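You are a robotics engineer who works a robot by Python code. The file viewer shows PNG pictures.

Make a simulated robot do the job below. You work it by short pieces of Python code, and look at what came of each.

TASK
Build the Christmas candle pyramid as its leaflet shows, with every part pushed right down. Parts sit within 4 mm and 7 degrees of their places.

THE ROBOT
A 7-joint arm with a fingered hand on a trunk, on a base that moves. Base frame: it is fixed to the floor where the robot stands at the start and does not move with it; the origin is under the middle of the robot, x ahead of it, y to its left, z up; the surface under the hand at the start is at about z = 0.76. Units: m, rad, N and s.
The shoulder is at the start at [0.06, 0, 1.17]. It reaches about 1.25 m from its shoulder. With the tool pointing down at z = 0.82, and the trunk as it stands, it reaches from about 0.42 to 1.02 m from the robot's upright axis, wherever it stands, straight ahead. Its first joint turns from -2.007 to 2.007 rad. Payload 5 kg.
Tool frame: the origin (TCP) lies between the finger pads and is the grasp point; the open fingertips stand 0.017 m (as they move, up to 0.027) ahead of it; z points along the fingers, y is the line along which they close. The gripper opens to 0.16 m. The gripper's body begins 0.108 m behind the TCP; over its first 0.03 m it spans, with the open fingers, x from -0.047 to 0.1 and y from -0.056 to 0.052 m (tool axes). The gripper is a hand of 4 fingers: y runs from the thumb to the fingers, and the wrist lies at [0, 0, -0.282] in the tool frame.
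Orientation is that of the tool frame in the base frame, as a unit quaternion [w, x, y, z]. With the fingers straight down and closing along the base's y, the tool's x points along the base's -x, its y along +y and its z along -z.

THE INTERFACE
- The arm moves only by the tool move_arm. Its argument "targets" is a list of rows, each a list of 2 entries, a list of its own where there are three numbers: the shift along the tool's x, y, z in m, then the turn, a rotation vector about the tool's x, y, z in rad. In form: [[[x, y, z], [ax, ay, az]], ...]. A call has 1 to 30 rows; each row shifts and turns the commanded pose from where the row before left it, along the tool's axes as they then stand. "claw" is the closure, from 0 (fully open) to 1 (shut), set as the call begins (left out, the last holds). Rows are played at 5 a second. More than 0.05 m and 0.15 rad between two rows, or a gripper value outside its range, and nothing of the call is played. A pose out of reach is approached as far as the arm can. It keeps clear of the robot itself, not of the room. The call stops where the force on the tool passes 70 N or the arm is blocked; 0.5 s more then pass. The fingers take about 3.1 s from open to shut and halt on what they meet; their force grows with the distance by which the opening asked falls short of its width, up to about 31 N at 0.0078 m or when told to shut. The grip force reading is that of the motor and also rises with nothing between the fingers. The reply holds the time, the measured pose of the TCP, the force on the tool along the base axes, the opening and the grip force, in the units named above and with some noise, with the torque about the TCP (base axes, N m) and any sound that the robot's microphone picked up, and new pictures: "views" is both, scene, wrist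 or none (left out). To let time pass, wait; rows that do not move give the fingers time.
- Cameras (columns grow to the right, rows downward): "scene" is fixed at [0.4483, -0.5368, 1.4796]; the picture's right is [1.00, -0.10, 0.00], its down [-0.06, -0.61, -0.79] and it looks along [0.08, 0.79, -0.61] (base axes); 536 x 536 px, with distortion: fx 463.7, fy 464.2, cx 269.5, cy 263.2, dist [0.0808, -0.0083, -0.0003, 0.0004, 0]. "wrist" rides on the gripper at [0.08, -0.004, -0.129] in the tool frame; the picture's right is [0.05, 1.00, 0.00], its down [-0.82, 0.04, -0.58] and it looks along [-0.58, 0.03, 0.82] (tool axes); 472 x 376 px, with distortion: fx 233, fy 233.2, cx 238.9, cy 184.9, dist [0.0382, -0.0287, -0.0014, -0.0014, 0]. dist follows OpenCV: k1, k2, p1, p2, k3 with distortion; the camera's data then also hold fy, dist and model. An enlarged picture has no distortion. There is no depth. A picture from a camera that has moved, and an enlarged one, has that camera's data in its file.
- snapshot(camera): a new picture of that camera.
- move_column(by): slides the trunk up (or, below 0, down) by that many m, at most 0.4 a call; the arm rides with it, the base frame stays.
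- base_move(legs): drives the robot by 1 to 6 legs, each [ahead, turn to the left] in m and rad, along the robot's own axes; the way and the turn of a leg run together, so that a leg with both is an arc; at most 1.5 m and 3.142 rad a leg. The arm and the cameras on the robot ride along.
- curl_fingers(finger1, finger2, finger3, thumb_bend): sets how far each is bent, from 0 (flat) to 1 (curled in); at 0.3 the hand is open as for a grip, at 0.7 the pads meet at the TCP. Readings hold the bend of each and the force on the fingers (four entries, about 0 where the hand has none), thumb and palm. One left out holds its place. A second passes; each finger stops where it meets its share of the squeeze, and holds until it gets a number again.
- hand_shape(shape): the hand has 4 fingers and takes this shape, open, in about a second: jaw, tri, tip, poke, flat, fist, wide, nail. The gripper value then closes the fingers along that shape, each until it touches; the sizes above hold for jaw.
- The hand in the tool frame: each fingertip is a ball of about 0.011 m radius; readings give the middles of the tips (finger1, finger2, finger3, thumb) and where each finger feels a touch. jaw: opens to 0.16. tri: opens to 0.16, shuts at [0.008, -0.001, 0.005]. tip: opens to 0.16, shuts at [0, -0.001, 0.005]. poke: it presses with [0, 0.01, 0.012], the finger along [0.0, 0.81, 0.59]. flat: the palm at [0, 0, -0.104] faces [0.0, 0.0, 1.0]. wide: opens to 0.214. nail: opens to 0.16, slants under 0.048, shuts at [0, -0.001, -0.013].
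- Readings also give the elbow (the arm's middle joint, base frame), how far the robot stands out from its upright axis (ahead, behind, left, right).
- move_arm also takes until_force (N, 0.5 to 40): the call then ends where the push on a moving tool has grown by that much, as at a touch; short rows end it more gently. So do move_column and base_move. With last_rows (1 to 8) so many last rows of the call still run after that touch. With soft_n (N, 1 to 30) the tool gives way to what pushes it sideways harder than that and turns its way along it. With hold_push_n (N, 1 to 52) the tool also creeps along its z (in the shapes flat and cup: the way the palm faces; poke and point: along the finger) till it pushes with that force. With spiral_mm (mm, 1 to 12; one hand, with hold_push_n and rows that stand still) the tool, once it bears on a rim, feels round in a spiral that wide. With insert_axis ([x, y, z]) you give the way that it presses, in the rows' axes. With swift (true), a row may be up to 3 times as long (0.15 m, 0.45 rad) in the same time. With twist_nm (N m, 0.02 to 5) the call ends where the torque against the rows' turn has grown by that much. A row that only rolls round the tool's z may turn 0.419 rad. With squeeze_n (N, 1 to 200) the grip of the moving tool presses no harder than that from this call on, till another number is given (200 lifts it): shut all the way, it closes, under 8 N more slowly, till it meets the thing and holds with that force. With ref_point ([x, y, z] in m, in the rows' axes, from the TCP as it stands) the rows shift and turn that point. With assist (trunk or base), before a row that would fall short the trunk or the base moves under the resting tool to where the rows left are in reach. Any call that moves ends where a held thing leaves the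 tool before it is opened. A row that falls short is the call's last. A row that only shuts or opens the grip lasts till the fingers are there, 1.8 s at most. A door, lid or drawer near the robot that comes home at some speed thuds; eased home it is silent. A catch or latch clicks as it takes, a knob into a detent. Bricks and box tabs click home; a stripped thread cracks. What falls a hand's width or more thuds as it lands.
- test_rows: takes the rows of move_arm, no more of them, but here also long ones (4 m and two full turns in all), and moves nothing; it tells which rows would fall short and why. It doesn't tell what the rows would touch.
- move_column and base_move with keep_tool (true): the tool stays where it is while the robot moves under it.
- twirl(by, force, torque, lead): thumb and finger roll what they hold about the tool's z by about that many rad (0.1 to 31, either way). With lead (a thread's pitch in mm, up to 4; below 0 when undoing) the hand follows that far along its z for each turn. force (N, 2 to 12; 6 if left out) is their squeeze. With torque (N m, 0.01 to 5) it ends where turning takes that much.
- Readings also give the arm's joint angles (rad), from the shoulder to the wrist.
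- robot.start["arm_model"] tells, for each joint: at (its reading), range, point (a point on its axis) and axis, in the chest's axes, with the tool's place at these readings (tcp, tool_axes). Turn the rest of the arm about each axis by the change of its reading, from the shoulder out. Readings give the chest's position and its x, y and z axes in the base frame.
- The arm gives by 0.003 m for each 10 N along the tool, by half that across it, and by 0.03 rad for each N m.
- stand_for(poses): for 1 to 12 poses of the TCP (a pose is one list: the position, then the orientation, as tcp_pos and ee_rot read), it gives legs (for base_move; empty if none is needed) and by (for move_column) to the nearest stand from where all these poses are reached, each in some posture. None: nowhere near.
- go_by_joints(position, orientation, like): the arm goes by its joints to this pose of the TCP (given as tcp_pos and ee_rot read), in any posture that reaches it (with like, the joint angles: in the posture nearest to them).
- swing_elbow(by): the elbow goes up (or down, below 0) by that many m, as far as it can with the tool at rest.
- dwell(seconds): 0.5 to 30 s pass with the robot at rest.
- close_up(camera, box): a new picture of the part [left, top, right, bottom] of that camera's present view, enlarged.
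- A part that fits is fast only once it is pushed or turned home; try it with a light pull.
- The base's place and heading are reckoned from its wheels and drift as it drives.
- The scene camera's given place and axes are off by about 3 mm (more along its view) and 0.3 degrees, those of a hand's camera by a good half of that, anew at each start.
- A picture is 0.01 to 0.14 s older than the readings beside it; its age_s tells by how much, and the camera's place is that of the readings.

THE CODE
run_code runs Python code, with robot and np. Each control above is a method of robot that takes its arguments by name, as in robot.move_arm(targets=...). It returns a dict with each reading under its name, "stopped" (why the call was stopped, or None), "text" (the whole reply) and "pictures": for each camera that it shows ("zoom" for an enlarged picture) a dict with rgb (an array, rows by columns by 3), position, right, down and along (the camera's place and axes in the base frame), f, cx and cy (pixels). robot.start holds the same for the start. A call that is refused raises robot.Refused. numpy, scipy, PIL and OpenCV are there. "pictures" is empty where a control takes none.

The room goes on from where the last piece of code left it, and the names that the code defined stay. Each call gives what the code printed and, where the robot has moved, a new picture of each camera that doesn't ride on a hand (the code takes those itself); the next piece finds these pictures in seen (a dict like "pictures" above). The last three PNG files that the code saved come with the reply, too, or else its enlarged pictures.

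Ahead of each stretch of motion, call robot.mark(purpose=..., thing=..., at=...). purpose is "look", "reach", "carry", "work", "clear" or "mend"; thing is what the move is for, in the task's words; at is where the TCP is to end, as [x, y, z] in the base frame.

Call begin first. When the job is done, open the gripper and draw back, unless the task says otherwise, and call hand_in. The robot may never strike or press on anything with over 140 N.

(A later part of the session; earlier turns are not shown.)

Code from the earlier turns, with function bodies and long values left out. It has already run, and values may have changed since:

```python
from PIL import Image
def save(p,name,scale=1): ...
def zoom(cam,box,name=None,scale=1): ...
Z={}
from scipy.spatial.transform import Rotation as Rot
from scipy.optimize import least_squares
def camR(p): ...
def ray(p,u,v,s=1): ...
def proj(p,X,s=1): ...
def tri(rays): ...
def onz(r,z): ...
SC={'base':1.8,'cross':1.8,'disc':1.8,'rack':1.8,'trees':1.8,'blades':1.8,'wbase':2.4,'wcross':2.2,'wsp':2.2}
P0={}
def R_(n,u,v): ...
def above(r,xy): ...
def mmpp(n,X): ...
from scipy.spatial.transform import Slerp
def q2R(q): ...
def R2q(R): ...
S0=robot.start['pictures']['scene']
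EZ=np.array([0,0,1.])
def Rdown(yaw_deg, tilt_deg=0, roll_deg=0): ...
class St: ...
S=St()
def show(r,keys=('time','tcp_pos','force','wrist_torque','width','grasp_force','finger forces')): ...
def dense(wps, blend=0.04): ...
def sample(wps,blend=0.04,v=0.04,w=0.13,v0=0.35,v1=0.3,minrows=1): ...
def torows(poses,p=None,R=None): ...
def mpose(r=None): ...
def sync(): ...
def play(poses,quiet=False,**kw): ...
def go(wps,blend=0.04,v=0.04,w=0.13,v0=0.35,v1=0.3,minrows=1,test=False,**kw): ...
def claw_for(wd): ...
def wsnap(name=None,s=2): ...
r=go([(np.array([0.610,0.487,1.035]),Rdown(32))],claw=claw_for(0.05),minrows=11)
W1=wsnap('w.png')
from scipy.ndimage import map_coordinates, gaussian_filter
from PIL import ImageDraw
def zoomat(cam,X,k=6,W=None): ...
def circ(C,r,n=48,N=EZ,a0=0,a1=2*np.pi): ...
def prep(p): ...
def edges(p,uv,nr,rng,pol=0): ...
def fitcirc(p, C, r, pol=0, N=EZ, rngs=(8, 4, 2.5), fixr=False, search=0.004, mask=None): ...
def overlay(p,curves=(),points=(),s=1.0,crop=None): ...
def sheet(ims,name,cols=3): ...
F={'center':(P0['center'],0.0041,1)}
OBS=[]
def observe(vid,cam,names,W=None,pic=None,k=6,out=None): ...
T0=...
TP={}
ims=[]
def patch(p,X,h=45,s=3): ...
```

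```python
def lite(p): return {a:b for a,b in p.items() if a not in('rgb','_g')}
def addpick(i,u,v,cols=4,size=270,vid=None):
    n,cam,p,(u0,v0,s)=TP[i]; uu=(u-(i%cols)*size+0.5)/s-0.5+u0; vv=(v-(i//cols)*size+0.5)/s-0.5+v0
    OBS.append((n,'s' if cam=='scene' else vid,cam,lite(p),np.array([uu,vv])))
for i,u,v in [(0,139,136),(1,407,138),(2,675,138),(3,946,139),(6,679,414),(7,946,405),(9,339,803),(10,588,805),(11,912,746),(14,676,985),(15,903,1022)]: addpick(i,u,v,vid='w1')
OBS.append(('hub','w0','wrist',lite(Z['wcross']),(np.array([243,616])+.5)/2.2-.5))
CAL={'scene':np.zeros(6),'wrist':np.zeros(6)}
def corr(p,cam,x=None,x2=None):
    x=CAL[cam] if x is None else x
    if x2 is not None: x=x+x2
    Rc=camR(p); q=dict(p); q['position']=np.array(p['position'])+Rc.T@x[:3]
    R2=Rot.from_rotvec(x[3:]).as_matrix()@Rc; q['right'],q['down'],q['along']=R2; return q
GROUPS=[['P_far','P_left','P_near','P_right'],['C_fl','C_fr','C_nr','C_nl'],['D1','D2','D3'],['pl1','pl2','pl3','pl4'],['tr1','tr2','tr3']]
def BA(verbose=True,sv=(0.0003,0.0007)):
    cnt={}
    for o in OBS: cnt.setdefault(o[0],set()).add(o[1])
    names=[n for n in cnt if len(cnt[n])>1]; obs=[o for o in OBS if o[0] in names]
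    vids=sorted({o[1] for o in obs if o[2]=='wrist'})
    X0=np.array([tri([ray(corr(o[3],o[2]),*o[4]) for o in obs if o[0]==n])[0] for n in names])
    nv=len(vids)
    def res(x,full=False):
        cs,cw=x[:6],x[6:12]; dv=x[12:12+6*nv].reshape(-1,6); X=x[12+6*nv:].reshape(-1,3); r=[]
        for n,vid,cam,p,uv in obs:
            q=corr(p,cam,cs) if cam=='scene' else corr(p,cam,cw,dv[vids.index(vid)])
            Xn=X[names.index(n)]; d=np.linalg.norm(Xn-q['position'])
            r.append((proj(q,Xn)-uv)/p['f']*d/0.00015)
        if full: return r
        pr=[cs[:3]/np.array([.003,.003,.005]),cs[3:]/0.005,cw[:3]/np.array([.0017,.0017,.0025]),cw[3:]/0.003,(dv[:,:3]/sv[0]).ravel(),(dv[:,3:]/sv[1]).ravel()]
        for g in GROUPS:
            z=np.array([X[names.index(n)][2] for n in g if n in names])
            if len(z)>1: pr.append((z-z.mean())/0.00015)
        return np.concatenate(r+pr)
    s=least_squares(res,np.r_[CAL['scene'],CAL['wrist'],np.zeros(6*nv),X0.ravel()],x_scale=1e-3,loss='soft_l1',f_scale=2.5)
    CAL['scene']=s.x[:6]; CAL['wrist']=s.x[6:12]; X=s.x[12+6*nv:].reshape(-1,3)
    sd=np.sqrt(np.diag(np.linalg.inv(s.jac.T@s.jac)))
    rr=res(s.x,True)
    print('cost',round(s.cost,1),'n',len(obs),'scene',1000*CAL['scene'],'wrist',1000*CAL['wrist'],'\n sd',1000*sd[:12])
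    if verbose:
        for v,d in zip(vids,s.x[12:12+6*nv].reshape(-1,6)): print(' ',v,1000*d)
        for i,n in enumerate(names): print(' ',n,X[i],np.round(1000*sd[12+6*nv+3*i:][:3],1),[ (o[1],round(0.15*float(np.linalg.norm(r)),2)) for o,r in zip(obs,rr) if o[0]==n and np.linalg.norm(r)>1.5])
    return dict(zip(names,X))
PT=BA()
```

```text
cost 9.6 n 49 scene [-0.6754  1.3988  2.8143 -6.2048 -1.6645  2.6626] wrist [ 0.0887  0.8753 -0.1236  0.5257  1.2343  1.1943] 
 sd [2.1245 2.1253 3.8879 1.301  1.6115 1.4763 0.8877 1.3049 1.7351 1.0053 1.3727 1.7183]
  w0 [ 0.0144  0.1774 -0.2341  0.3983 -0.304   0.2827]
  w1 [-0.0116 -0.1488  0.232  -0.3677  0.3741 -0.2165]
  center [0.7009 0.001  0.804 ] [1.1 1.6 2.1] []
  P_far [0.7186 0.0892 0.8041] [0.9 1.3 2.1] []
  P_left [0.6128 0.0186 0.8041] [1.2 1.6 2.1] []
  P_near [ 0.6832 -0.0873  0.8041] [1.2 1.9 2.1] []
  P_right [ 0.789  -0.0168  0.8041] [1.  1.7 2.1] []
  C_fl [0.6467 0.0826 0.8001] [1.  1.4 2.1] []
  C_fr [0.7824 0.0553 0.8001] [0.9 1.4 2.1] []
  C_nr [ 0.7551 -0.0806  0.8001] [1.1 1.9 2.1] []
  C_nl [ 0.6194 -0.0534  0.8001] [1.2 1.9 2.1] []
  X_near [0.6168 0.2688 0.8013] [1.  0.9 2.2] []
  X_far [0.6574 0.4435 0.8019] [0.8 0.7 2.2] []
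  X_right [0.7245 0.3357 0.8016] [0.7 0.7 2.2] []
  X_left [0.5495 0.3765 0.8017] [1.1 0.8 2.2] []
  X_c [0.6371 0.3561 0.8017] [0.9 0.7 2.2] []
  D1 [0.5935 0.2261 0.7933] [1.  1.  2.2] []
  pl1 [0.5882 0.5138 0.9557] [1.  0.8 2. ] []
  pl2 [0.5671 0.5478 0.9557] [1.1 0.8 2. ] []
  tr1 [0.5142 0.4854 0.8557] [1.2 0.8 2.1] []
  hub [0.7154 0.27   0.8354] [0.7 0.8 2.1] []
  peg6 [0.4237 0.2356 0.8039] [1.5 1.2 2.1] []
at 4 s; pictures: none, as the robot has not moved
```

```python
def cz(cam,X,k=6,W=None): return corr(zoomat(cam,X,k,W),cam)
def sil(p,A,B,r,n=20):
    t=np.linspace(0,1,n)[:,None]; C=A+(B-A)*t; ax=(B-A)/np.linalg.norm(B-A)
    d=C-p['position']; d=d-np.outer(d@ax,ax); D=np.linalg.norm(d,axis=1)[:,None]; d/=D; s=np.cross(ax,d)
    sn=r/D; cs=np.sqrt(1-sn**2)
    return [C+r*(sg*cs*s-sn*d) for sg in (1,-1)]
def fitcyl(views,A,B,r,rngs=(14,6,3),fixr=False,prior=0.02):
    # views: list of (picture, t0, t1): the stretch of AB to use in that picture
    A=np.array(A,float);B=np.array(B,float); ax=(B-A)/np.linalg.norm(B-A); e1=np.cross([0,1.,0],ax); e1/=np.linalg.norm(e1); e2=np.cross(ax,e1)
    for rng in rngs:
        data=[]
        for p,t0,t1 in views:
            L=sil(p,A+(B-A)*t0,A+(B-A)*t1,r)
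            for k in range(2):
                uv=proj(p,L[k]); tg=uv[-1]-uv[0]; nr=np.array([tg[1],-tg[0]])/np.linalg.norm(tg); nr=np.tile(nr,(len(uv),1))
                t,wt=edges(p,uv,nr,rng); data.append((p,t0,t1,k,uv+t[:,None]*nr,nr,wt>8))
        def mk(x): return A+x[0]*e1+x[1]*e2,B+x[2]*e1+x[3]*e2,r+(0 if fixr else x[4])
        def res(x):
            A2,B2,r2=mk(x); o=[]
            for p,t0,t1,k,E,nr,ok in data: o.append(np.sum((proj(p,sil(p,A2+(B2-A2)*t0,A2+(B2-A2)*t1,r2)[k])-E)*nr,1)[ok])
            return np.concatenate(o+[x/prior])
        s=least_squares(res,np.zeros(5),loss='cauchy',f_scale=1.0 if rng>5 else 0.5,x_scale=1e-3); A,B,r=mk(s.x)
    return A,B,r,float(np.median(abs(s.fun))),float(np.mean(abs(s.fun)<1))
def fitball(p,C,r=0.011,rngs=(14,6,3),dirv=None,fixr=False):
    N=C-p['position']; N/=np.linalg.norm(N); mask=None
    if dirv is not None:
        c0=proj(p,C); dv=proj(p,C+0.005*np.array(dirv))-c0; dv/=np.linalg.norm(dv)
        mask=lambda E:((E-c0)@dv)/np.linalg.norm(E-c0,axis=1)>-0.1
    return fitcirc(p,C,r,pol=1,N=N,rngs=rngs,search=0,mask=mask,fixr=fixr)
def tips(r=None):
    r=S.last if r is None else r; p,R=mpose(r); return p+np.array(r['fingertips'])@R.T
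tp=tips(); p_,R_m=mpose()
ps=cz('scene',[0.61,0.483,0.92],5); pw=cz('wrist',[0.61,0.483,0.93],3,W1)
o,d=ray(corr(TP[0][2],'scene'),*[x for x in OBS if x[0]=='sp'][0][4]); print(above((o,d),[0.610,0.482]))
A,B,rr,e,sh=fitcyl([(ps,0,1),(pw,0,1)],[0.609,0.483,0.84],[0.610,0.481,0.985],0.0047)
print(A,B,rr,e,sh)
ims=[overlay(ps,sil(ps,A,B,rr)),overlay(pw,sil(pw,A,B,rr))]
for i,sg in [(1,-1),(3,1)]:
    for cam in ['scene','wrist']:
        p=cz(cam,tp[i],5,W1); C,r2,e,sh=fitball(p,tp[i],dirv=R_m@np.array([0,sg,0.5]))
        print(i,cam,1000*R_m.T@(C-tp[i]),r2,e,sh); N=C-p['position']; N/=np.linalg.norm(N)
        ims.append(overlay(p,[circ(C,r2,N=N)],[tp[i]]))
sheet(ims,'z1.png',3)
```

```text
(array([0.6104, 0.4819, 0.9986]), np.float64(0.4288999879963573))
[0.6095 0.4802 0.84  ] [0.6098 0.4798 0.985 ] 0.004923475086245599 0.14870466162831703 0.975609756097561
1 scene [-1.494   2.1355 -0.7839] 0.011931709231298118 0.30724170947920304 0.3469387755102041
1 wrist [-0.6899  0.7199 -0.5955] 0.01067540328718572 0.4310850076929577 0.3673469387755102
3 scene [ 0.49    0.4249 -1.4944] 0.012842550007834243 0.14973347072912996 0.3877551020408163
3 wrist [-0.1755  0.9935  0.1502] 0.012233388160733452 0.3996134006726041 0.3877551020408163
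at 4 s; pictures: z1.png
```

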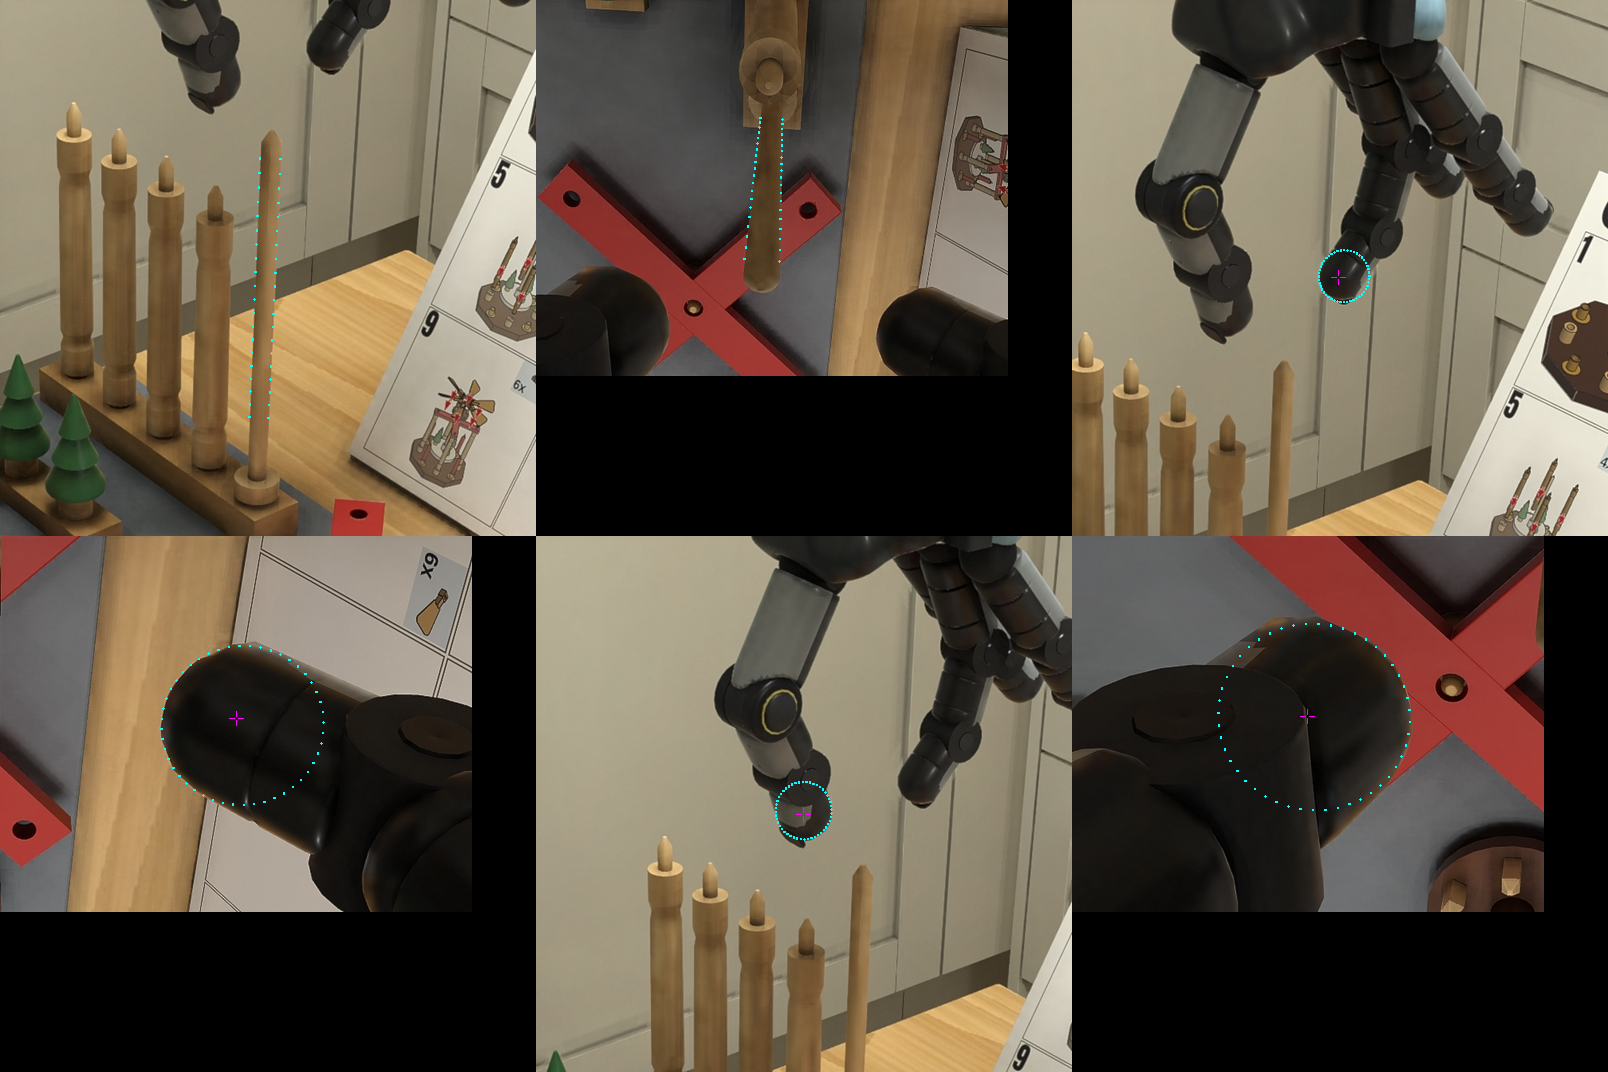

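```python
Rg=Rdown(32)
SP=np.array([0.6097,0.4800,0.945])
err=mpose()[0]-S.p
tgt=SP-Rg@np.array([0.0003,-0.0015,0])-0.5*err
robot.mark(purpose='reach',thing='spindle',at=tgt.tolist())
r=go([(tgt+[0,0,0.06],Rg),(tgt,Rg)],v=0.025,claw=claw_for(0.028))
print(r['fingertips'])
W2=wsnap('w.png')
ps=cz('scene',[0.61,0.483,0.92],5); pw=cz('wrist',[0.61,0.48,0.88],3,W2)
A,B,rr,e,sh=fitcyl([(ps,0,1),(pw,0,0.9)],[0.6095,0.480,0.83],[0.6097,0.480,0.92],0.0049)
p_,R_m=mpose(); print(A,B,rr,e,sh,'in tool',1000*R_m.T@(A-p_),1000*R_m.T@(B-p_))
sheet([overlay(ps,sil(ps,A,B,rr)),overlay(pw,sil(pw,A,B,rr))],'z1.png')
```

```text
stopped: None | time=5.3 tcp_pos=[0.6106, 0.4811, 0.9457] force=[-0.4, 0.7, 0.3] wrist_torque=[-0.02, 0.01, 0.0] width=0.0281 grasp_force=0.0 finger forces=[0.0, 0.1, 0.0, 0.0, 0.1, 0.1]
  rows 6 err mm [0.319  0.3095 0.9   ] mrad [-2.5275  3.6865 -4.4301]
   ["joints allow a turn about the tool's z of: [3.491, -3.84]"]
[[0.03, 0.1223, -0.0117], [0.0002, 0.0242, 0.0068], [-0.0311, 0.1223, -0.0122], [-0.0007, -0.0259, 0.0043]]
[0.6095 0.4808 0.83  ] [0.6098 0.4803 0.92  ] 0.004949979339096667 0.16484302767766656 0.9466666666666667 in tool [  0.3894  -0.559  115.7036] [-0.2802 -1.0274 25.7051]
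at 5 s; pictures: scene, w.png, z1.png
```

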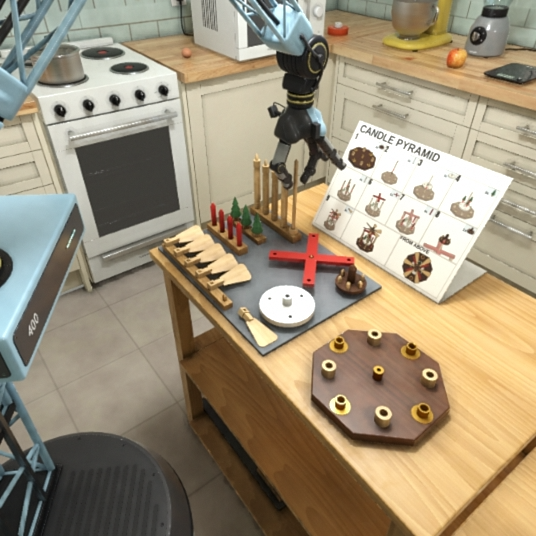

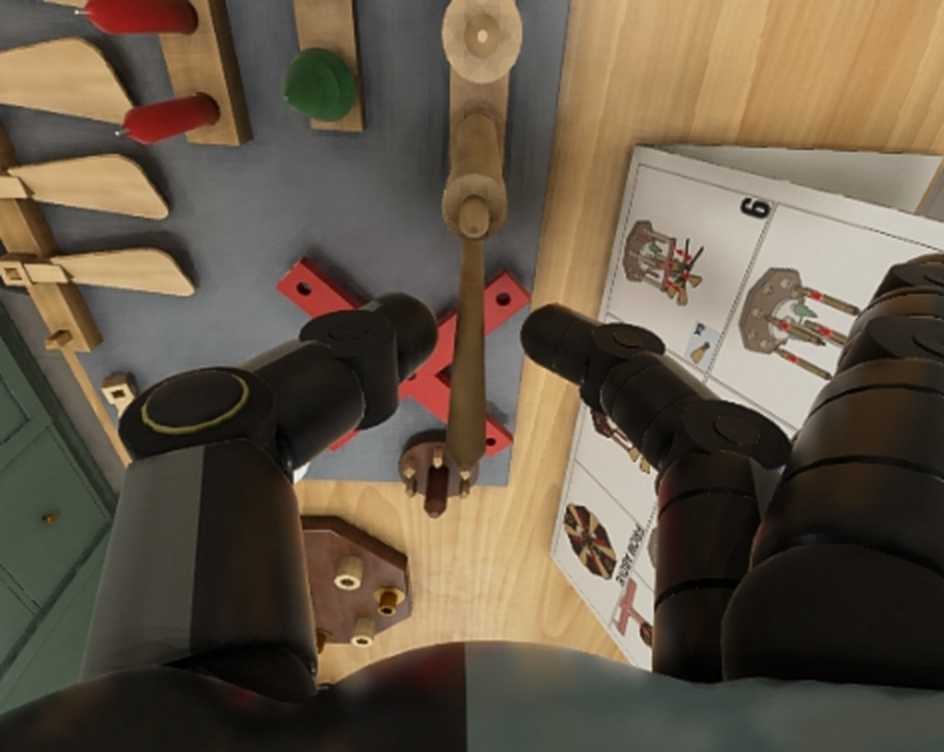

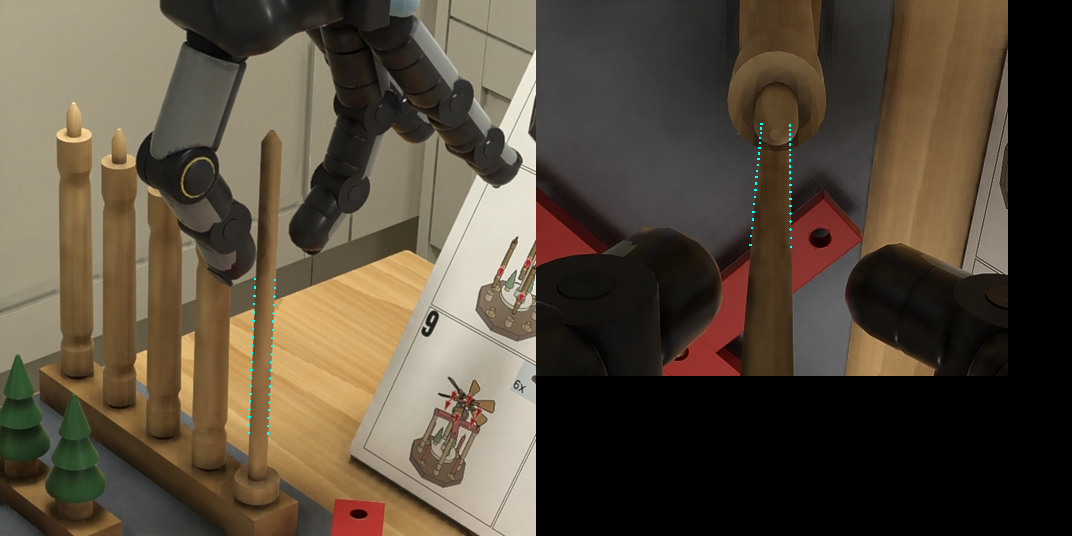

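```python
for k in F:
    if k in PT: F[k]=(PT[k],F[k][1],F[k][2])
def observe(vid,cam,names,W=None,k=6,search=0.003):
    ims=[]
    for n in names:
        C,r,pol=F[n]; p0=zoomat(cam,C,k,W); p=corr(p0,cam)
        C2,r2,e,sh=fitcirc(p,C,r,pol,search=search); uv=proj(p,C2)
        good=sh>0.75 and abs(r2-r)<0.0007
        print(vid,n,np.round(1000*(C2-C),1)[:2],'r',round(1000*r2,2),'e',round(e,2),round(sh,2),'' if good else 'REJECT')
        if good: OBS.append((n,vid,cam,lite(p0),uv))
        im=overlay(p,[circ(C2,r2,24)]); ims.append(im.crop((int(uv[0]-70),int(uv[1]-70),int(uv[0]+70),int(uv[1]+70))))
    return ims
F['pl2']=(PT['pl2'],0.001,-1);F['tr1']=(PT['tr1'],0.0009,-1);F['hub']=(PT['hub'],0.0036,-1)
ims=observe('w2','wrist',['X_far','X_left','P_far','C_fr','P_right','pl2','tr1','hub'],W=W2)
def hold(n=1,**kw): return play([(S.p,S.R)]*n,**kw)
r=hold(1,claw=1.0,squeeze_n=20)
print(r['text'])
W3=wsnap('w.png')
ps=cz('scene',[0.61,0.483,0.90],4); pw=cz('wrist',[0.61,0.48,0.92],3,W3)
A,B,rr,e,sh=fitcyl([(ps,0,1),(pw,0.3,1)],[0.6095,0.480,0.82],[0.6097,0.480,0.92],0.0049)
p_,R_m=mpose(); print(A,B,rr,e,sh,'in tool',1000*R_m.T@(A-p_),1000*R_m.T@(B-p_))
sheet([overlay(ps,sil(ps,A,B,rr)),overlay(pw,sil(pw,A,B,rr))],'z1.png')
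```

```text
w2 X_far [0.1 0.6] r 4.66 e 0.13 1.0 
w2 X_left [0.2 0.3] r 4.63 e 0.13 0.92 
w2 P_far [0.2 0.9] r 7.05 e 0.07 1.0 
w2 C_fr [0.1 1.2] r 7.14 e 0.13 1.0 
w2 P_right [-0.   1.7] r 6.99 e 0.15 1.0 
w2 pl2 [0.3 0.2] r 0.99 e 0.14 1.0 
w2 tr1 [0.1 0.4] r 0.99 e 0.15 0.94 
w2 hub [0.2 0.8] r 3.88 e 0.1 0.57 REJECT
stopped: None | time=7.2 tcp_pos=[0.6105, 0.4812, 0.9459] force=[-0.3, 0.3, -0.3] wrist_torque=[0.01, 0.01, 0.01] width=0.0081 grasp_force=19.8 finger forces=[0.1, 16.6, 0.0, 0.1, 16.4, 0.1]
  rows 1 err mm [0.219  0.4095 1.1   ] mrad [-2.53    3.6901 -0.9343]
   ['mean force: [0.04, 0.07, -0.09]', 'touch: [-, [-0.0007, 0.0026, 0.0049], -, [-0.0014, -0.007, 0.0029]]', "joints allow a turn about the tool's z of: [3.491, -3.84]"]
time: 7.2
tcp_pos: [0.6105, 0.4812, 0.9459]
ee_rot: [-0.001, 0.485, 0.874, -0.002]
force: [-0.3, 0.3, -0.3]
mean force: [0.04, 0.07, -0.09]
wrist_torque: [0.01, 0.01, 0.01]
width: 0.0081
grasp_force: 19.8
shape: tip
bend: [0.15, 0.7, 0.15, 0.67]
finger forces: [0.1, 16.6, 0.0, 0.1, 16.4, 0.1]
fingertips: [[0.0305, 0.1087, -0.003], [-0.0001, 0.0109, 0.0054], [-0.0299, 0.1088, -0.0031], [0.0004, -0.0166, 0.0033]]
touch: [-, [-0.0007, 0.0026, 0.0049], -, [-0.0014, -0.007, 0.0029]]
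joint angles: [-0.756, 0.735, -0.052, 1.592, 0.049, 0.819, 0.126]
elbow: [0.3298, 0.2506, 1.5132]
joints allow a turn about the tool's z of: [3.491, -3.84]
trunk travel left (down, up): [-0.525, 0.465]
robot x, y, heading: [0.0003, -0.0026, -0.001]
stands out: [0.737, 0.31, 0.581, 0.35]
chest position: [-0.0006, -0.0002, 1.169]
chest axes: [[1.0, 0.0, -0.0001], [0.0, 1.0, -0.0003], [0.0001, 0.0003, 1.0]]
[0.6094 0.4808 0.82  ] [0.6107 0.4809 0.92  ] 0.004939099511538867 0.18046948291515574 0.9875 in tool [  0.2328  -0.6052 125.9037] [-0.3644  0.0718 25.9019]
at 7 s; pictures: scene, w.png, z1.png
```

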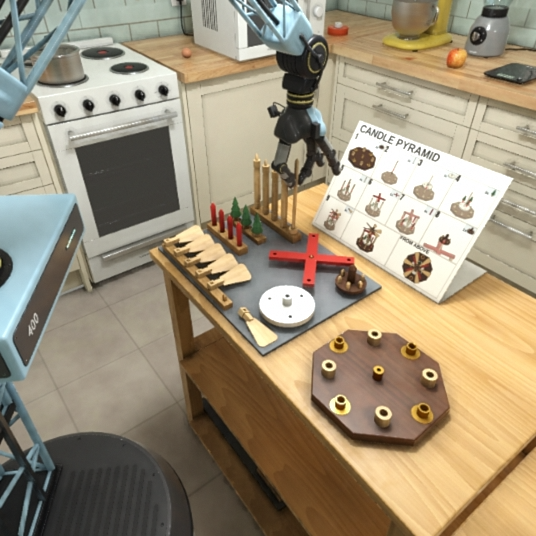

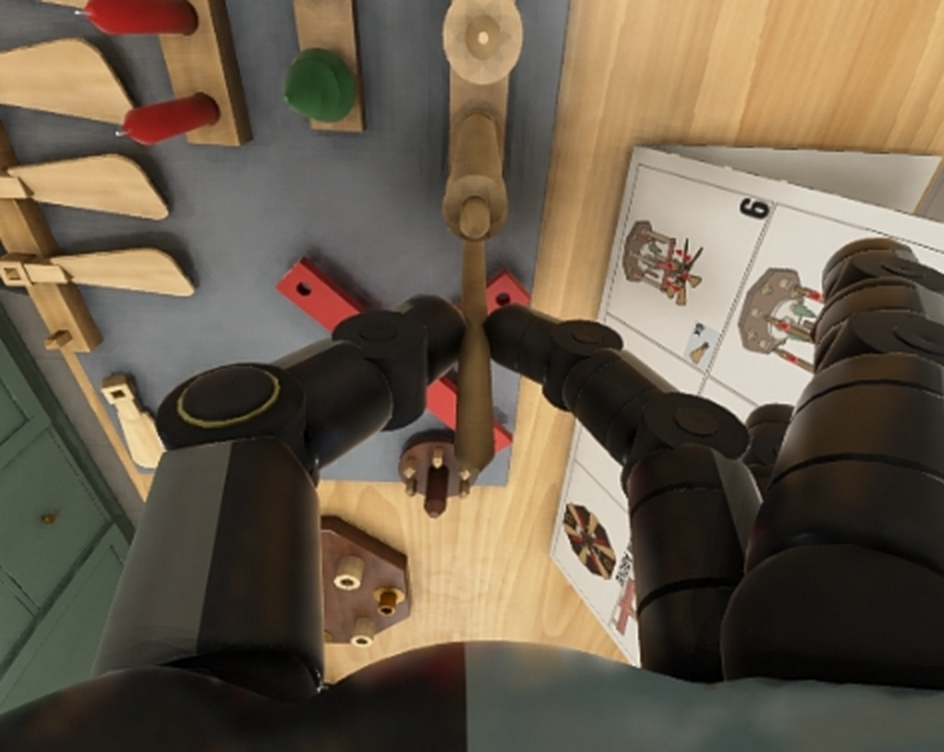

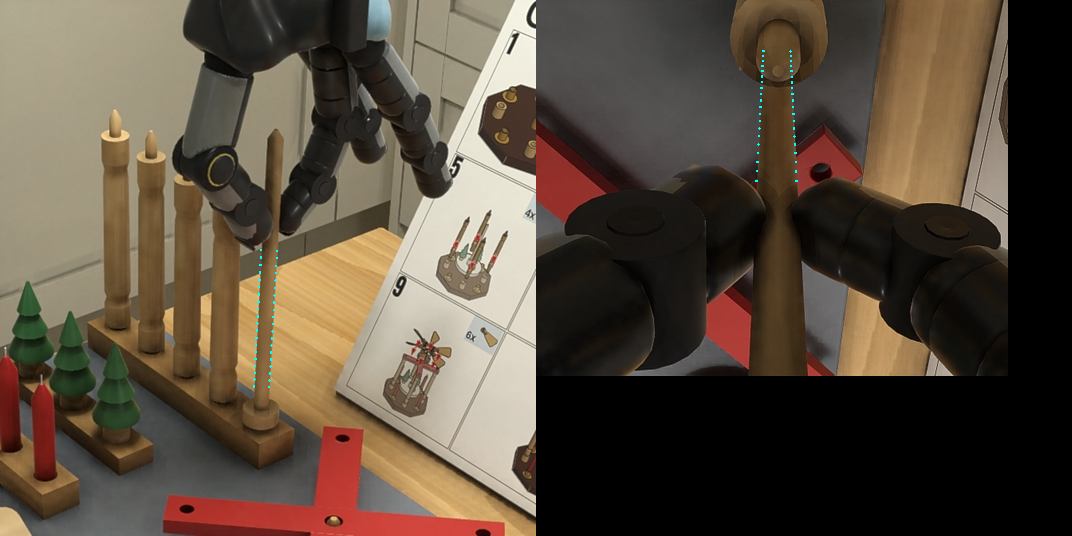

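```python
PT=BA(False); C0=PT['center'].copy(); print(C0)
R1=Rdown(60)
tgt=np.array([C0[0],C0[1],C0[2]+0.178+0.014])
robot.mark(purpose='carry',thing='spindle',at=tgt.tolist())
p0=S.p.copy()
r=go([(p0+[0,0,0.035],S.R),(p0+[0,0,0.10],S.R),(tgt+[0,0,0.05],R1),(tgt,R1)],blend=[0.01,0.05,0.035],v0=0.2)
W4=wsnap('w.png')
p_,R_m=mpose()
ps=cz('scene',[C0[0],C0[1],0.89],3.5); pw=cz('wrist',[C0[0],C0[1],0.88],3,W4)
pz=cz('scene',[C0[0],C0[1],0.82],8); pz2=cz('wrist',[C0[0],C0[1],0.82],6,W4)
sheet([overlay(ps),overlay(pw),overlay(pz),overlay(pz2)],'z1.png',2)
```

```text
cost 12.2 n 56 scene [-0.4287  1.2179  3.0909 -6.1155 -1.6418  2.6394] wrist [ 0.0816  0.8729 -0.0376  1.0449  1.1272  0.912 ] 
 sd [2.0664 2.0464 3.3337 1.246  1.5868 1.4549 0.8186 1.2444 1.6732 0.9119 1.3524 1.6884]
[0.7012 0.0011 0.804 ]
stopped: None | time=11.5 tcp_pos=[0.699, 0.0011, 0.9951] force=[-0.1, 0.6, 0.0] wrist_torque=[0.01, 0.0, 0.01] width=0.0081 grasp_force=19.9 finger forces=[0.1, 16.9, 0.0, 0.1, 16.9, 0.1]
  rows 18 err mm [-2.1536 -0.0451 -0.9476] mrad [-5.7959  1.553  -6.6248]
   ['touch: [-, [-0.0009, 0.0042, 0.0052], -, [-0.0011, -0.0064, 0.0034]]', "joints allow a turn about the tool's z of: [4.887, -2.793]"]
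at 12 s; pictures: scene, w.png, z1.png
```

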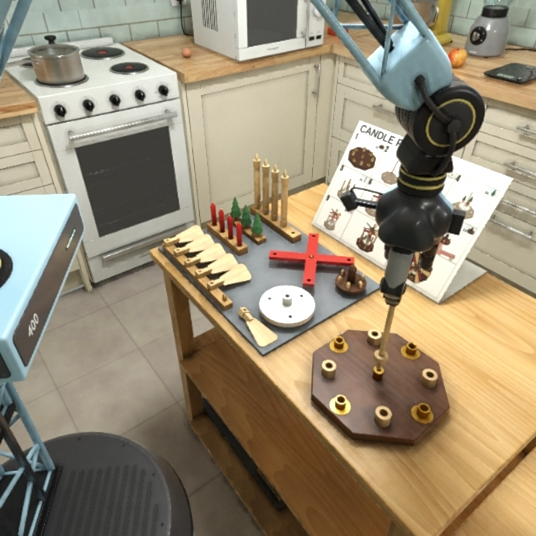

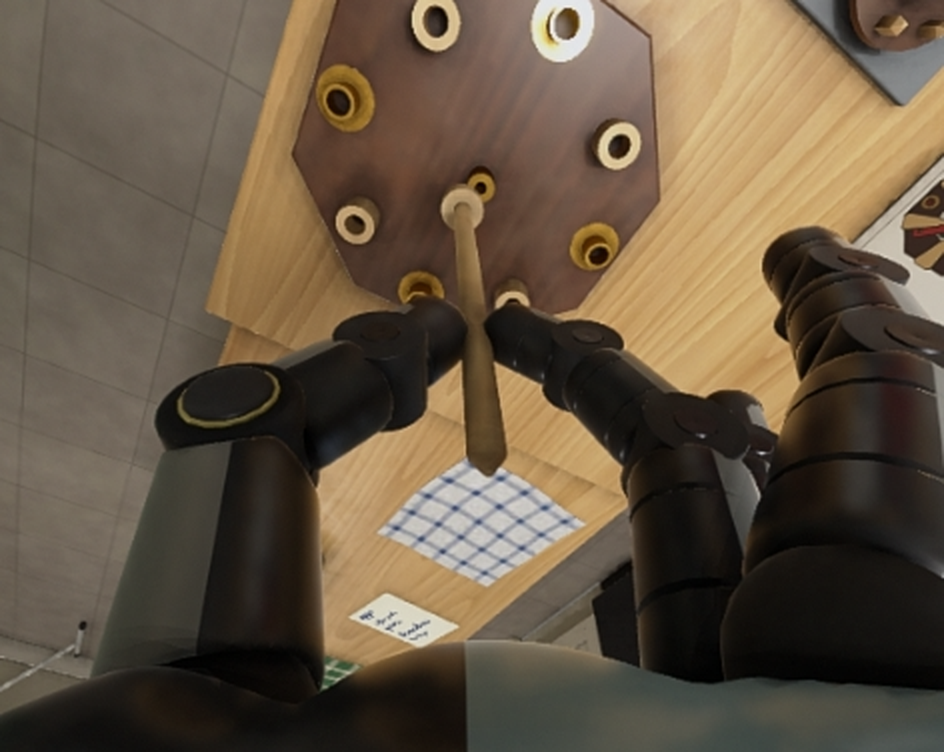

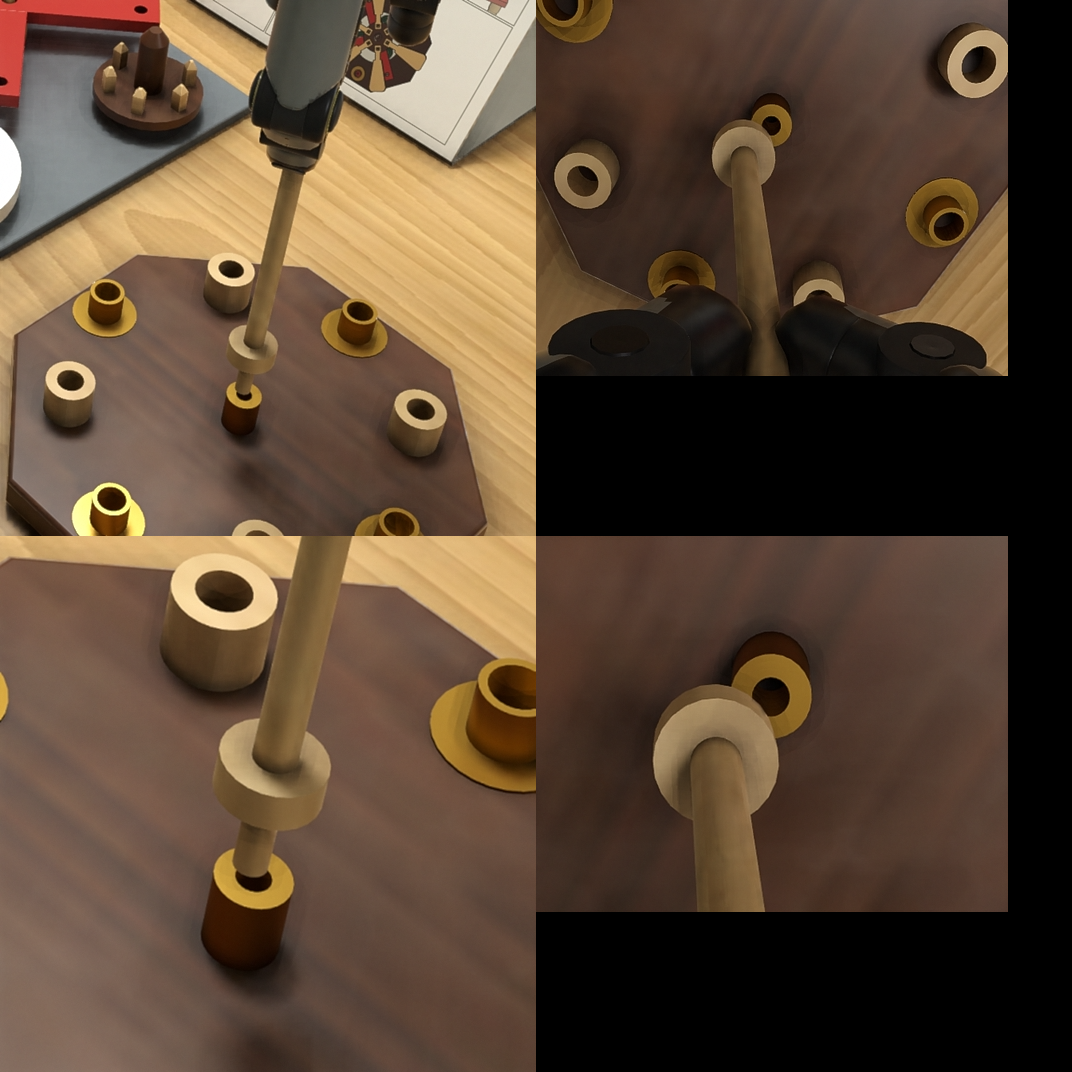

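```python
for k in F:
    if k in PT: F[k]=(PT[k],F[k][1],F[k][2])
ims=observe('w4','wrist',['center','P_far','P_left','P_near','C_fl','C_fr','C_nl'],W=W4)
PT=BA(); C0=PT['center'].copy()
ps=cz('scene',[C0[0],C0[1]-0.005,0.90],5); pw=cz('wrist',[C0[0],C0[1]-0.005,0.92],4,W4)
p_,R_m=mpose()
A,B,rr,e,sh=fitcyl([(ps,0,0.85),(pw,0,1)],[0.6955,-0.008,0.862],[0.698,-0.002,0.965],0.0049,rngs=(20,10,5,3))
print(A,B,rr,e,sh,'in tool',1000*R_m.T@(A-p_),1000*R_m.T@(B-p_))
ax=(B-A)/np.linalg.norm(B-A); print('axis',ax,'tool',R_m.T@ax, S.last['fingertips'])
sheet([overlay(ps,sil(ps,A,B,rr)),overlay(pw,sil(pw,A,B,rr))],'z1.png')
```

```text
w4 center [-0.4 -0.3] r 4.13 e 0.14 0.82 
w4 P_far [-0.5 -0.5] r 7.1 e 0.12 1.0 
w4 P_left [-0.3 -0.4] r 7.11 e 0.1 1.0 
w4 P_near [-0.3 -0.2] r 7.1 e 0.13 1.0 
w4 C_fl [-0.4 -0.6] r 7.18 e 0.17 1.0 
w4 C_fr [-0.6 -0.4] r 7.19 e 0.12 1.0 
w4 C_nl [-0.3 -0.2] r 7.2 e 0.09 1.0 
cost 13.5 n 63 scene [-1.3532  1.7989  2.4332 -6.5747 -2.0913  2.1457] wrist [-0.033   0.7989 -0.4141  0.717   1.158  -0.0016] 
 sd [1.3155 1.8081 1.6866 1.1151 1.0654 1.0031 0.6042 1.1877 1.5836 0.8352 0.9851 1.0108]
  w0 [-0.0103  0.1042 -0.1506  0.3797 -0.4931  0.5064]
  w1 [ 0.1089 -0.1441  0.2416 -0.8554  0.3393 -0.0106]
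  w2 [-0.1374 -0.0689  0.0458  0.3471  0.1966 -0.3058]
  w4 [ 0.0366  0.1334 -0.1361  0.0959  0.0085 -0.1755]
  center [0.7007 0.0009 0.8037] [0.7 0.7 1.9] []
  P_far [0.7184 0.0892 0.8038] [0.6 0.6 1.9] []
  P_left [0.6124 0.0186 0.8038] [0.7 0.7 1.9] []
  P_near [ 0.6828 -0.0874  0.8038] [0.7 0.8 1.9] []
  P_right [ 0.7888 -0.0169  0.8037] [0.7 0.7 1.9] []
  C_fl [0.6464 0.0826 0.7998] [0.6 0.6 1.9] []
  C_fr [0.7822 0.0552 0.7998] [0.6 0.6 1.9] []
  C_nr [ 0.7548 -0.0807  0.7997] [0.7 0.7 1.9] []
  C_nl [ 0.619  -0.0534  0.7998] [0.7 0.8 1.9] []
  X_near [0.6166 0.2689 0.8011] [0.6 0.6 1.9] []
  X_far [0.6574 0.4438 0.8017] [0.5 0.6 1.9] []
  X_right [0.7245 0.3358 0.8014] [0.5 0.5 1.9] []
  X_left [0.5493 0.3767 0.8015] [0.6 0.6 1.9] []
  X_c [0.637  0.3563 0.8015] [0.6 0.6 1.9] []
  D1 [0.5933 0.2262 0.7931] [0.6 0.6 1.9] []
  pl1 [0.5882 0.5141 0.9557] [0.6 0.6 1.9] []
  pl2 [0.5671 0.5481 0.9557] [0.6 0.6 1.9] []
  tr1 [0.5141 0.4858 0.8556] [0.6 0.6 1.9] []
  hub [0.7153 0.2701 0.8352] [0.5 0.5 1.9] []
  peg6 [0.4234 0.2359 0.8036] [0.7 0.7 1.9] []
[ 0.6954 -0.0076  0.862 ] [ 0.6992 -0.0019  0.965 ] 0.004996813226070809 0.14341670169833043 1.0 in tool [ -1.0568  -8.5392 133.1756] [-1.5862 -2.2877 30.1533]
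axis [0.0366 0.0554 0.9978] tool [-0.0051  0.0606 -0.9982] [[0.0299, 0.0954, 0.0047], [-0.0001, 0.0109, 0.0054], [-0.0294, 0.0953, 0.0038], [0.0004, -0.0166, 0.0033]]
at 12 s; pictures: z1.png
```

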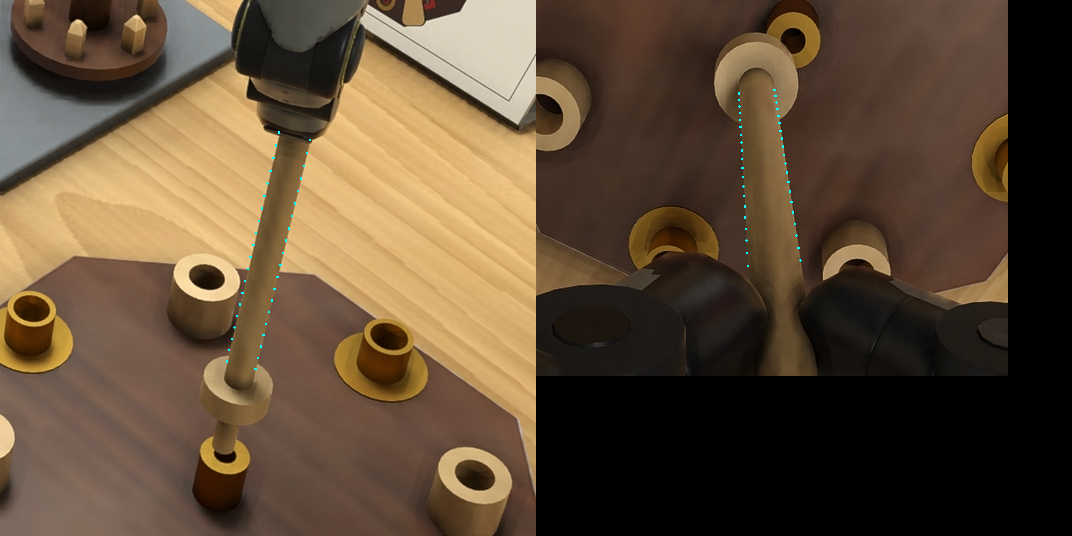

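```python
def on_axis(r,A,ax):
    o,d=r; t=np.linalg.lstsq(np.c_[ax,-d],o-A,rcond=None)[0]; return A+t[0]*ax
def recorr(p,cam): return p
pz=cz('scene',[0.694,-0.01,0.83],8)
tipA=A+ax*(0.818-A[2])/ax[2]
for dz in [0]:
    im=overlay(pz,[circ(tipA,0.0036,N=ax),circ(tipA+ax*0.023,0.012,N=ax),circ(tipA+ax*0.031,0.012,N=ax),circ(C0,0.0041)],s=1.8); im.crop((250,250,750,750)).save('z1.png')
def rot_to(a,b):
    c=np.cross(a,b); s=np.linalg.norm(c)
    return np.eye(3) if s<1e-9 else Rot.from_rotvec(c/s*np.arctan2(s,np.dot(a,b))).as_matrix()
def aim(pt,axis,goal,goal_axis=EZ,yaw=0.0):
    # commanded pose that brings the held point pt (axis 'axis') to goal, by the same change as the measured pose needs
    p,R=mpose(); Q=Rot.from_rotvec(yaw*EZ).as_matrix()@rot_to(axis,goal_axis)
    p2=np.array(goal)+Q@(p-pt)
    return S.p+(p2-p),Q@S.R
print(tipA,aim(tipA,ax,C0+[0,0,0.004])[0],S.p)
pin=fitcyl([(pz,0,1)],tipA+ax*0.004,tipA+ax*0.012,0.0036,rngs=(5,3),prior=0.001); print(pin)
```

```text
[ 0.6938 -0.01    0.818 ] [0.7015 0.0022 0.9862] [0.7012 0.0011 0.996 ]
(array([ 0.6941, -0.0099,  0.822 ]), array([ 0.6945, -0.0095,  0.83  ]), np.float64(0.003942496084778612), 0.1496777632814448, 0.9534883720930233)
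at 12 s; pictures: z1.png
```

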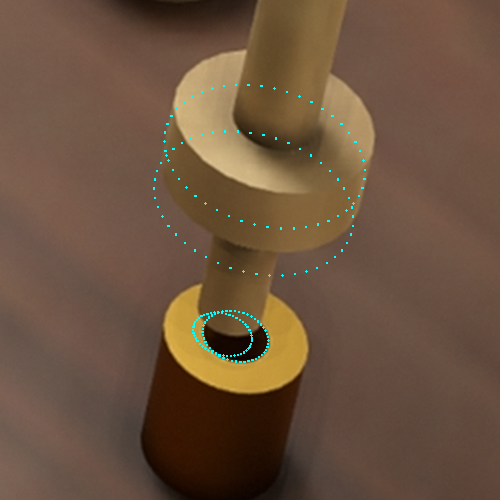

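```python
pz2=cz('wrist',[0.694,-0.01,0.85],6,W4)
Cc=tipA+ax*0.0375
rays=[];ims=[]
for p in (pz,pz2):
    C,r2,e,sh=fitcirc(p,Cc,0.012,N=ax,search=0.003); print(C,r2,e,sh); rays.append(ray(p,*proj(p,C))); ims.append(overlay(p,[circ(C,r2,N=ax)]))
print(tri(rays), 'below tcp',mpose()[0][2]-tri(rays)[0][2])
p=corr(Z['rack'],'scene'); print('rack collar',above(ray(p,641,796,1.8),[0.6094,0.4808]),above(ray(p,672,94,1.8),[0.610,0.4803]))
print('top in W3',on_axis(ray(corr(W3,'wrist'),470,462,2),np.array([0.6107,0.4809,0.92]),np.array([0.013,0,1.])),'W4',on_axis(ray(corr(W4,'wrist'),487,465,2),A,ax))
sheet(ims,'z1.png')
```

```text
[ 0.695  -0.0085  0.8555] 0.011975729630455234 0.18916814250379999 0.7551020408163265
[ 0.6951 -0.0078  0.8554] 0.01193109048799025 0.21527166174487428 0.8367346938775511
(array([ 0.6953, -0.0079,  0.8547]), [np.float64(0.04), np.float64(0.04)]) below tcp 0.14036389589457243
rack collar (array([0.6093, 0.4808, 0.8029]), np.float64(0.10790118160547892)) (array([0.6098, 0.4803, 0.9995]), np.float64(0.17362995109726004))
top in W3 [0.6117 0.4809 0.9974] W4 [0.7022 0.0027 1.0475]
at 12 s; pictures: z1.png
```

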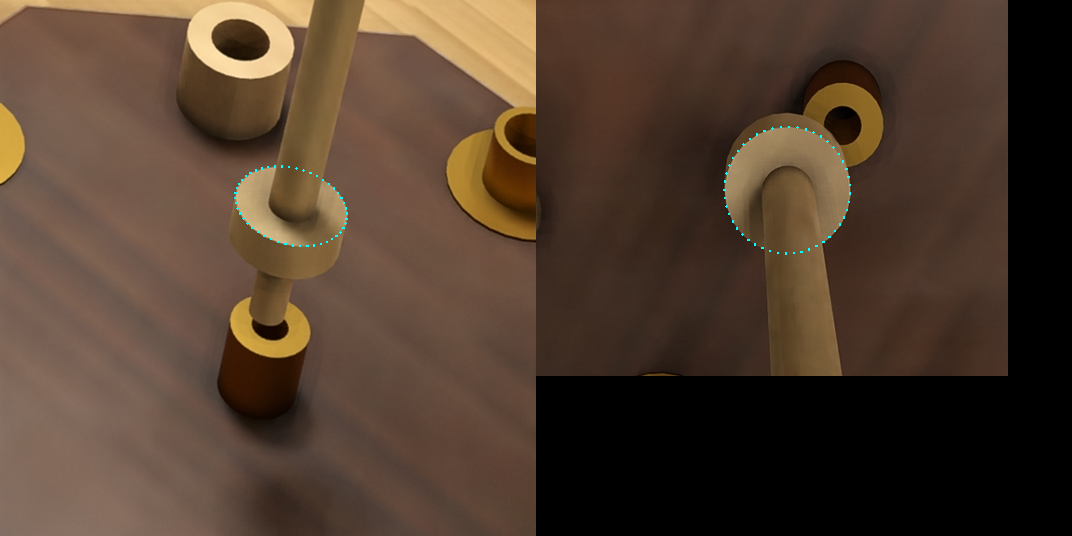

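```python
tipA=A+ax*(0.8215-A[2])/ax[2]+np.array([0.0002,0,0])
p2,R2=aim(tipA,ax,C0+[0,0,0.004])
robot.mark(purpose='carry',thing='spindle',at=(p2-[0,0,0.026]).tolist())
r=go([(p2,R2)],minrows=3)
def meas_sp(zc):
    W=wsnap(); p_,R_m=mpose()
    ps=cz('scene',[C0[0],C0[1],zc+0.045],5); pw=cz('wrist',[C0[0],C0[1],zc+0.05],4,W)
    A,B,rr,e,sh=fitcyl([(ps,0,0.85),(pw,0,1)],[C0[0],C0[1],zc+0.008],[C0[0],C0[1],zc+0.11],0.005,rngs=(20,10,5,3))
    ax=(B-A)/np.linalg.norm(B-A); print('axis',ax,'tool',R_m.T@ax,rr,e,sh)
    pz=cz('scene',[C0[0],C0[1],0.82],8); pz2=cz('wrist',[C0[0],C0[1],0.83],6,W)
    rays=[];ims=[]
    for p in (pz,pz2):
        C,r2,e,sh=fitcirc(p,A-ax*0.008,0.012,N=ax,search=0.003); rays.append(ray(p,*proj(p,C))); ims.append(overlay(p,[circ(C,r2,N=ax),circ(C0,0.0041),circ(C0,0.0094)]))
    Cc,e=tri(rays); tip=Cc-ax*0.0335; print('collar',Cc,e,'tip-C0',1000*(tip-C0),'by axis',1000*(A+ax*(tip[2]-A[2])-C0))
    sheet(ims,'z1.png'); return tip,ax,W
tip,ax,W5=meas_sp(0.841)
```

```text
stopped: None | time=12.6 tcp_pos=[0.7006, 0.0026, 0.9824] force=[-0.7, -0.9, -0.7] wrist_torque=[-0.05, 0.0, 0.01] width=0.0081 grasp_force=20.2 finger forces=[0.1, 16.8, 0.0, 0.0, 16.9, 0.0]
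  rows 3 err mm [-0.7359  0.353  -0.2587] mrad [-0.166   3.3482 -4.6043]
   ['touch: [-, [-0.0005, 0.0044, 0.005], -, [-0.0012, -0.0058, 0.0029]]', "joints allow a turn about the tool's z of: [4.887, -2.793]"]
axis [-0.0026 -0.0058  1.    ] tool [-0.0018  0.0582 -0.9983] 0.00498243271457936 0.17303474088535825 0.9863013698630136
collar [0.7013 0.002  0.842 ] [np.float64(0.39), np.float64(0.39)] tip-C0 [0.7503 1.2959 4.7421] by axis [0.5543 1.5524 4.7429]
at 13 s; pictures: scene, z1.png
```

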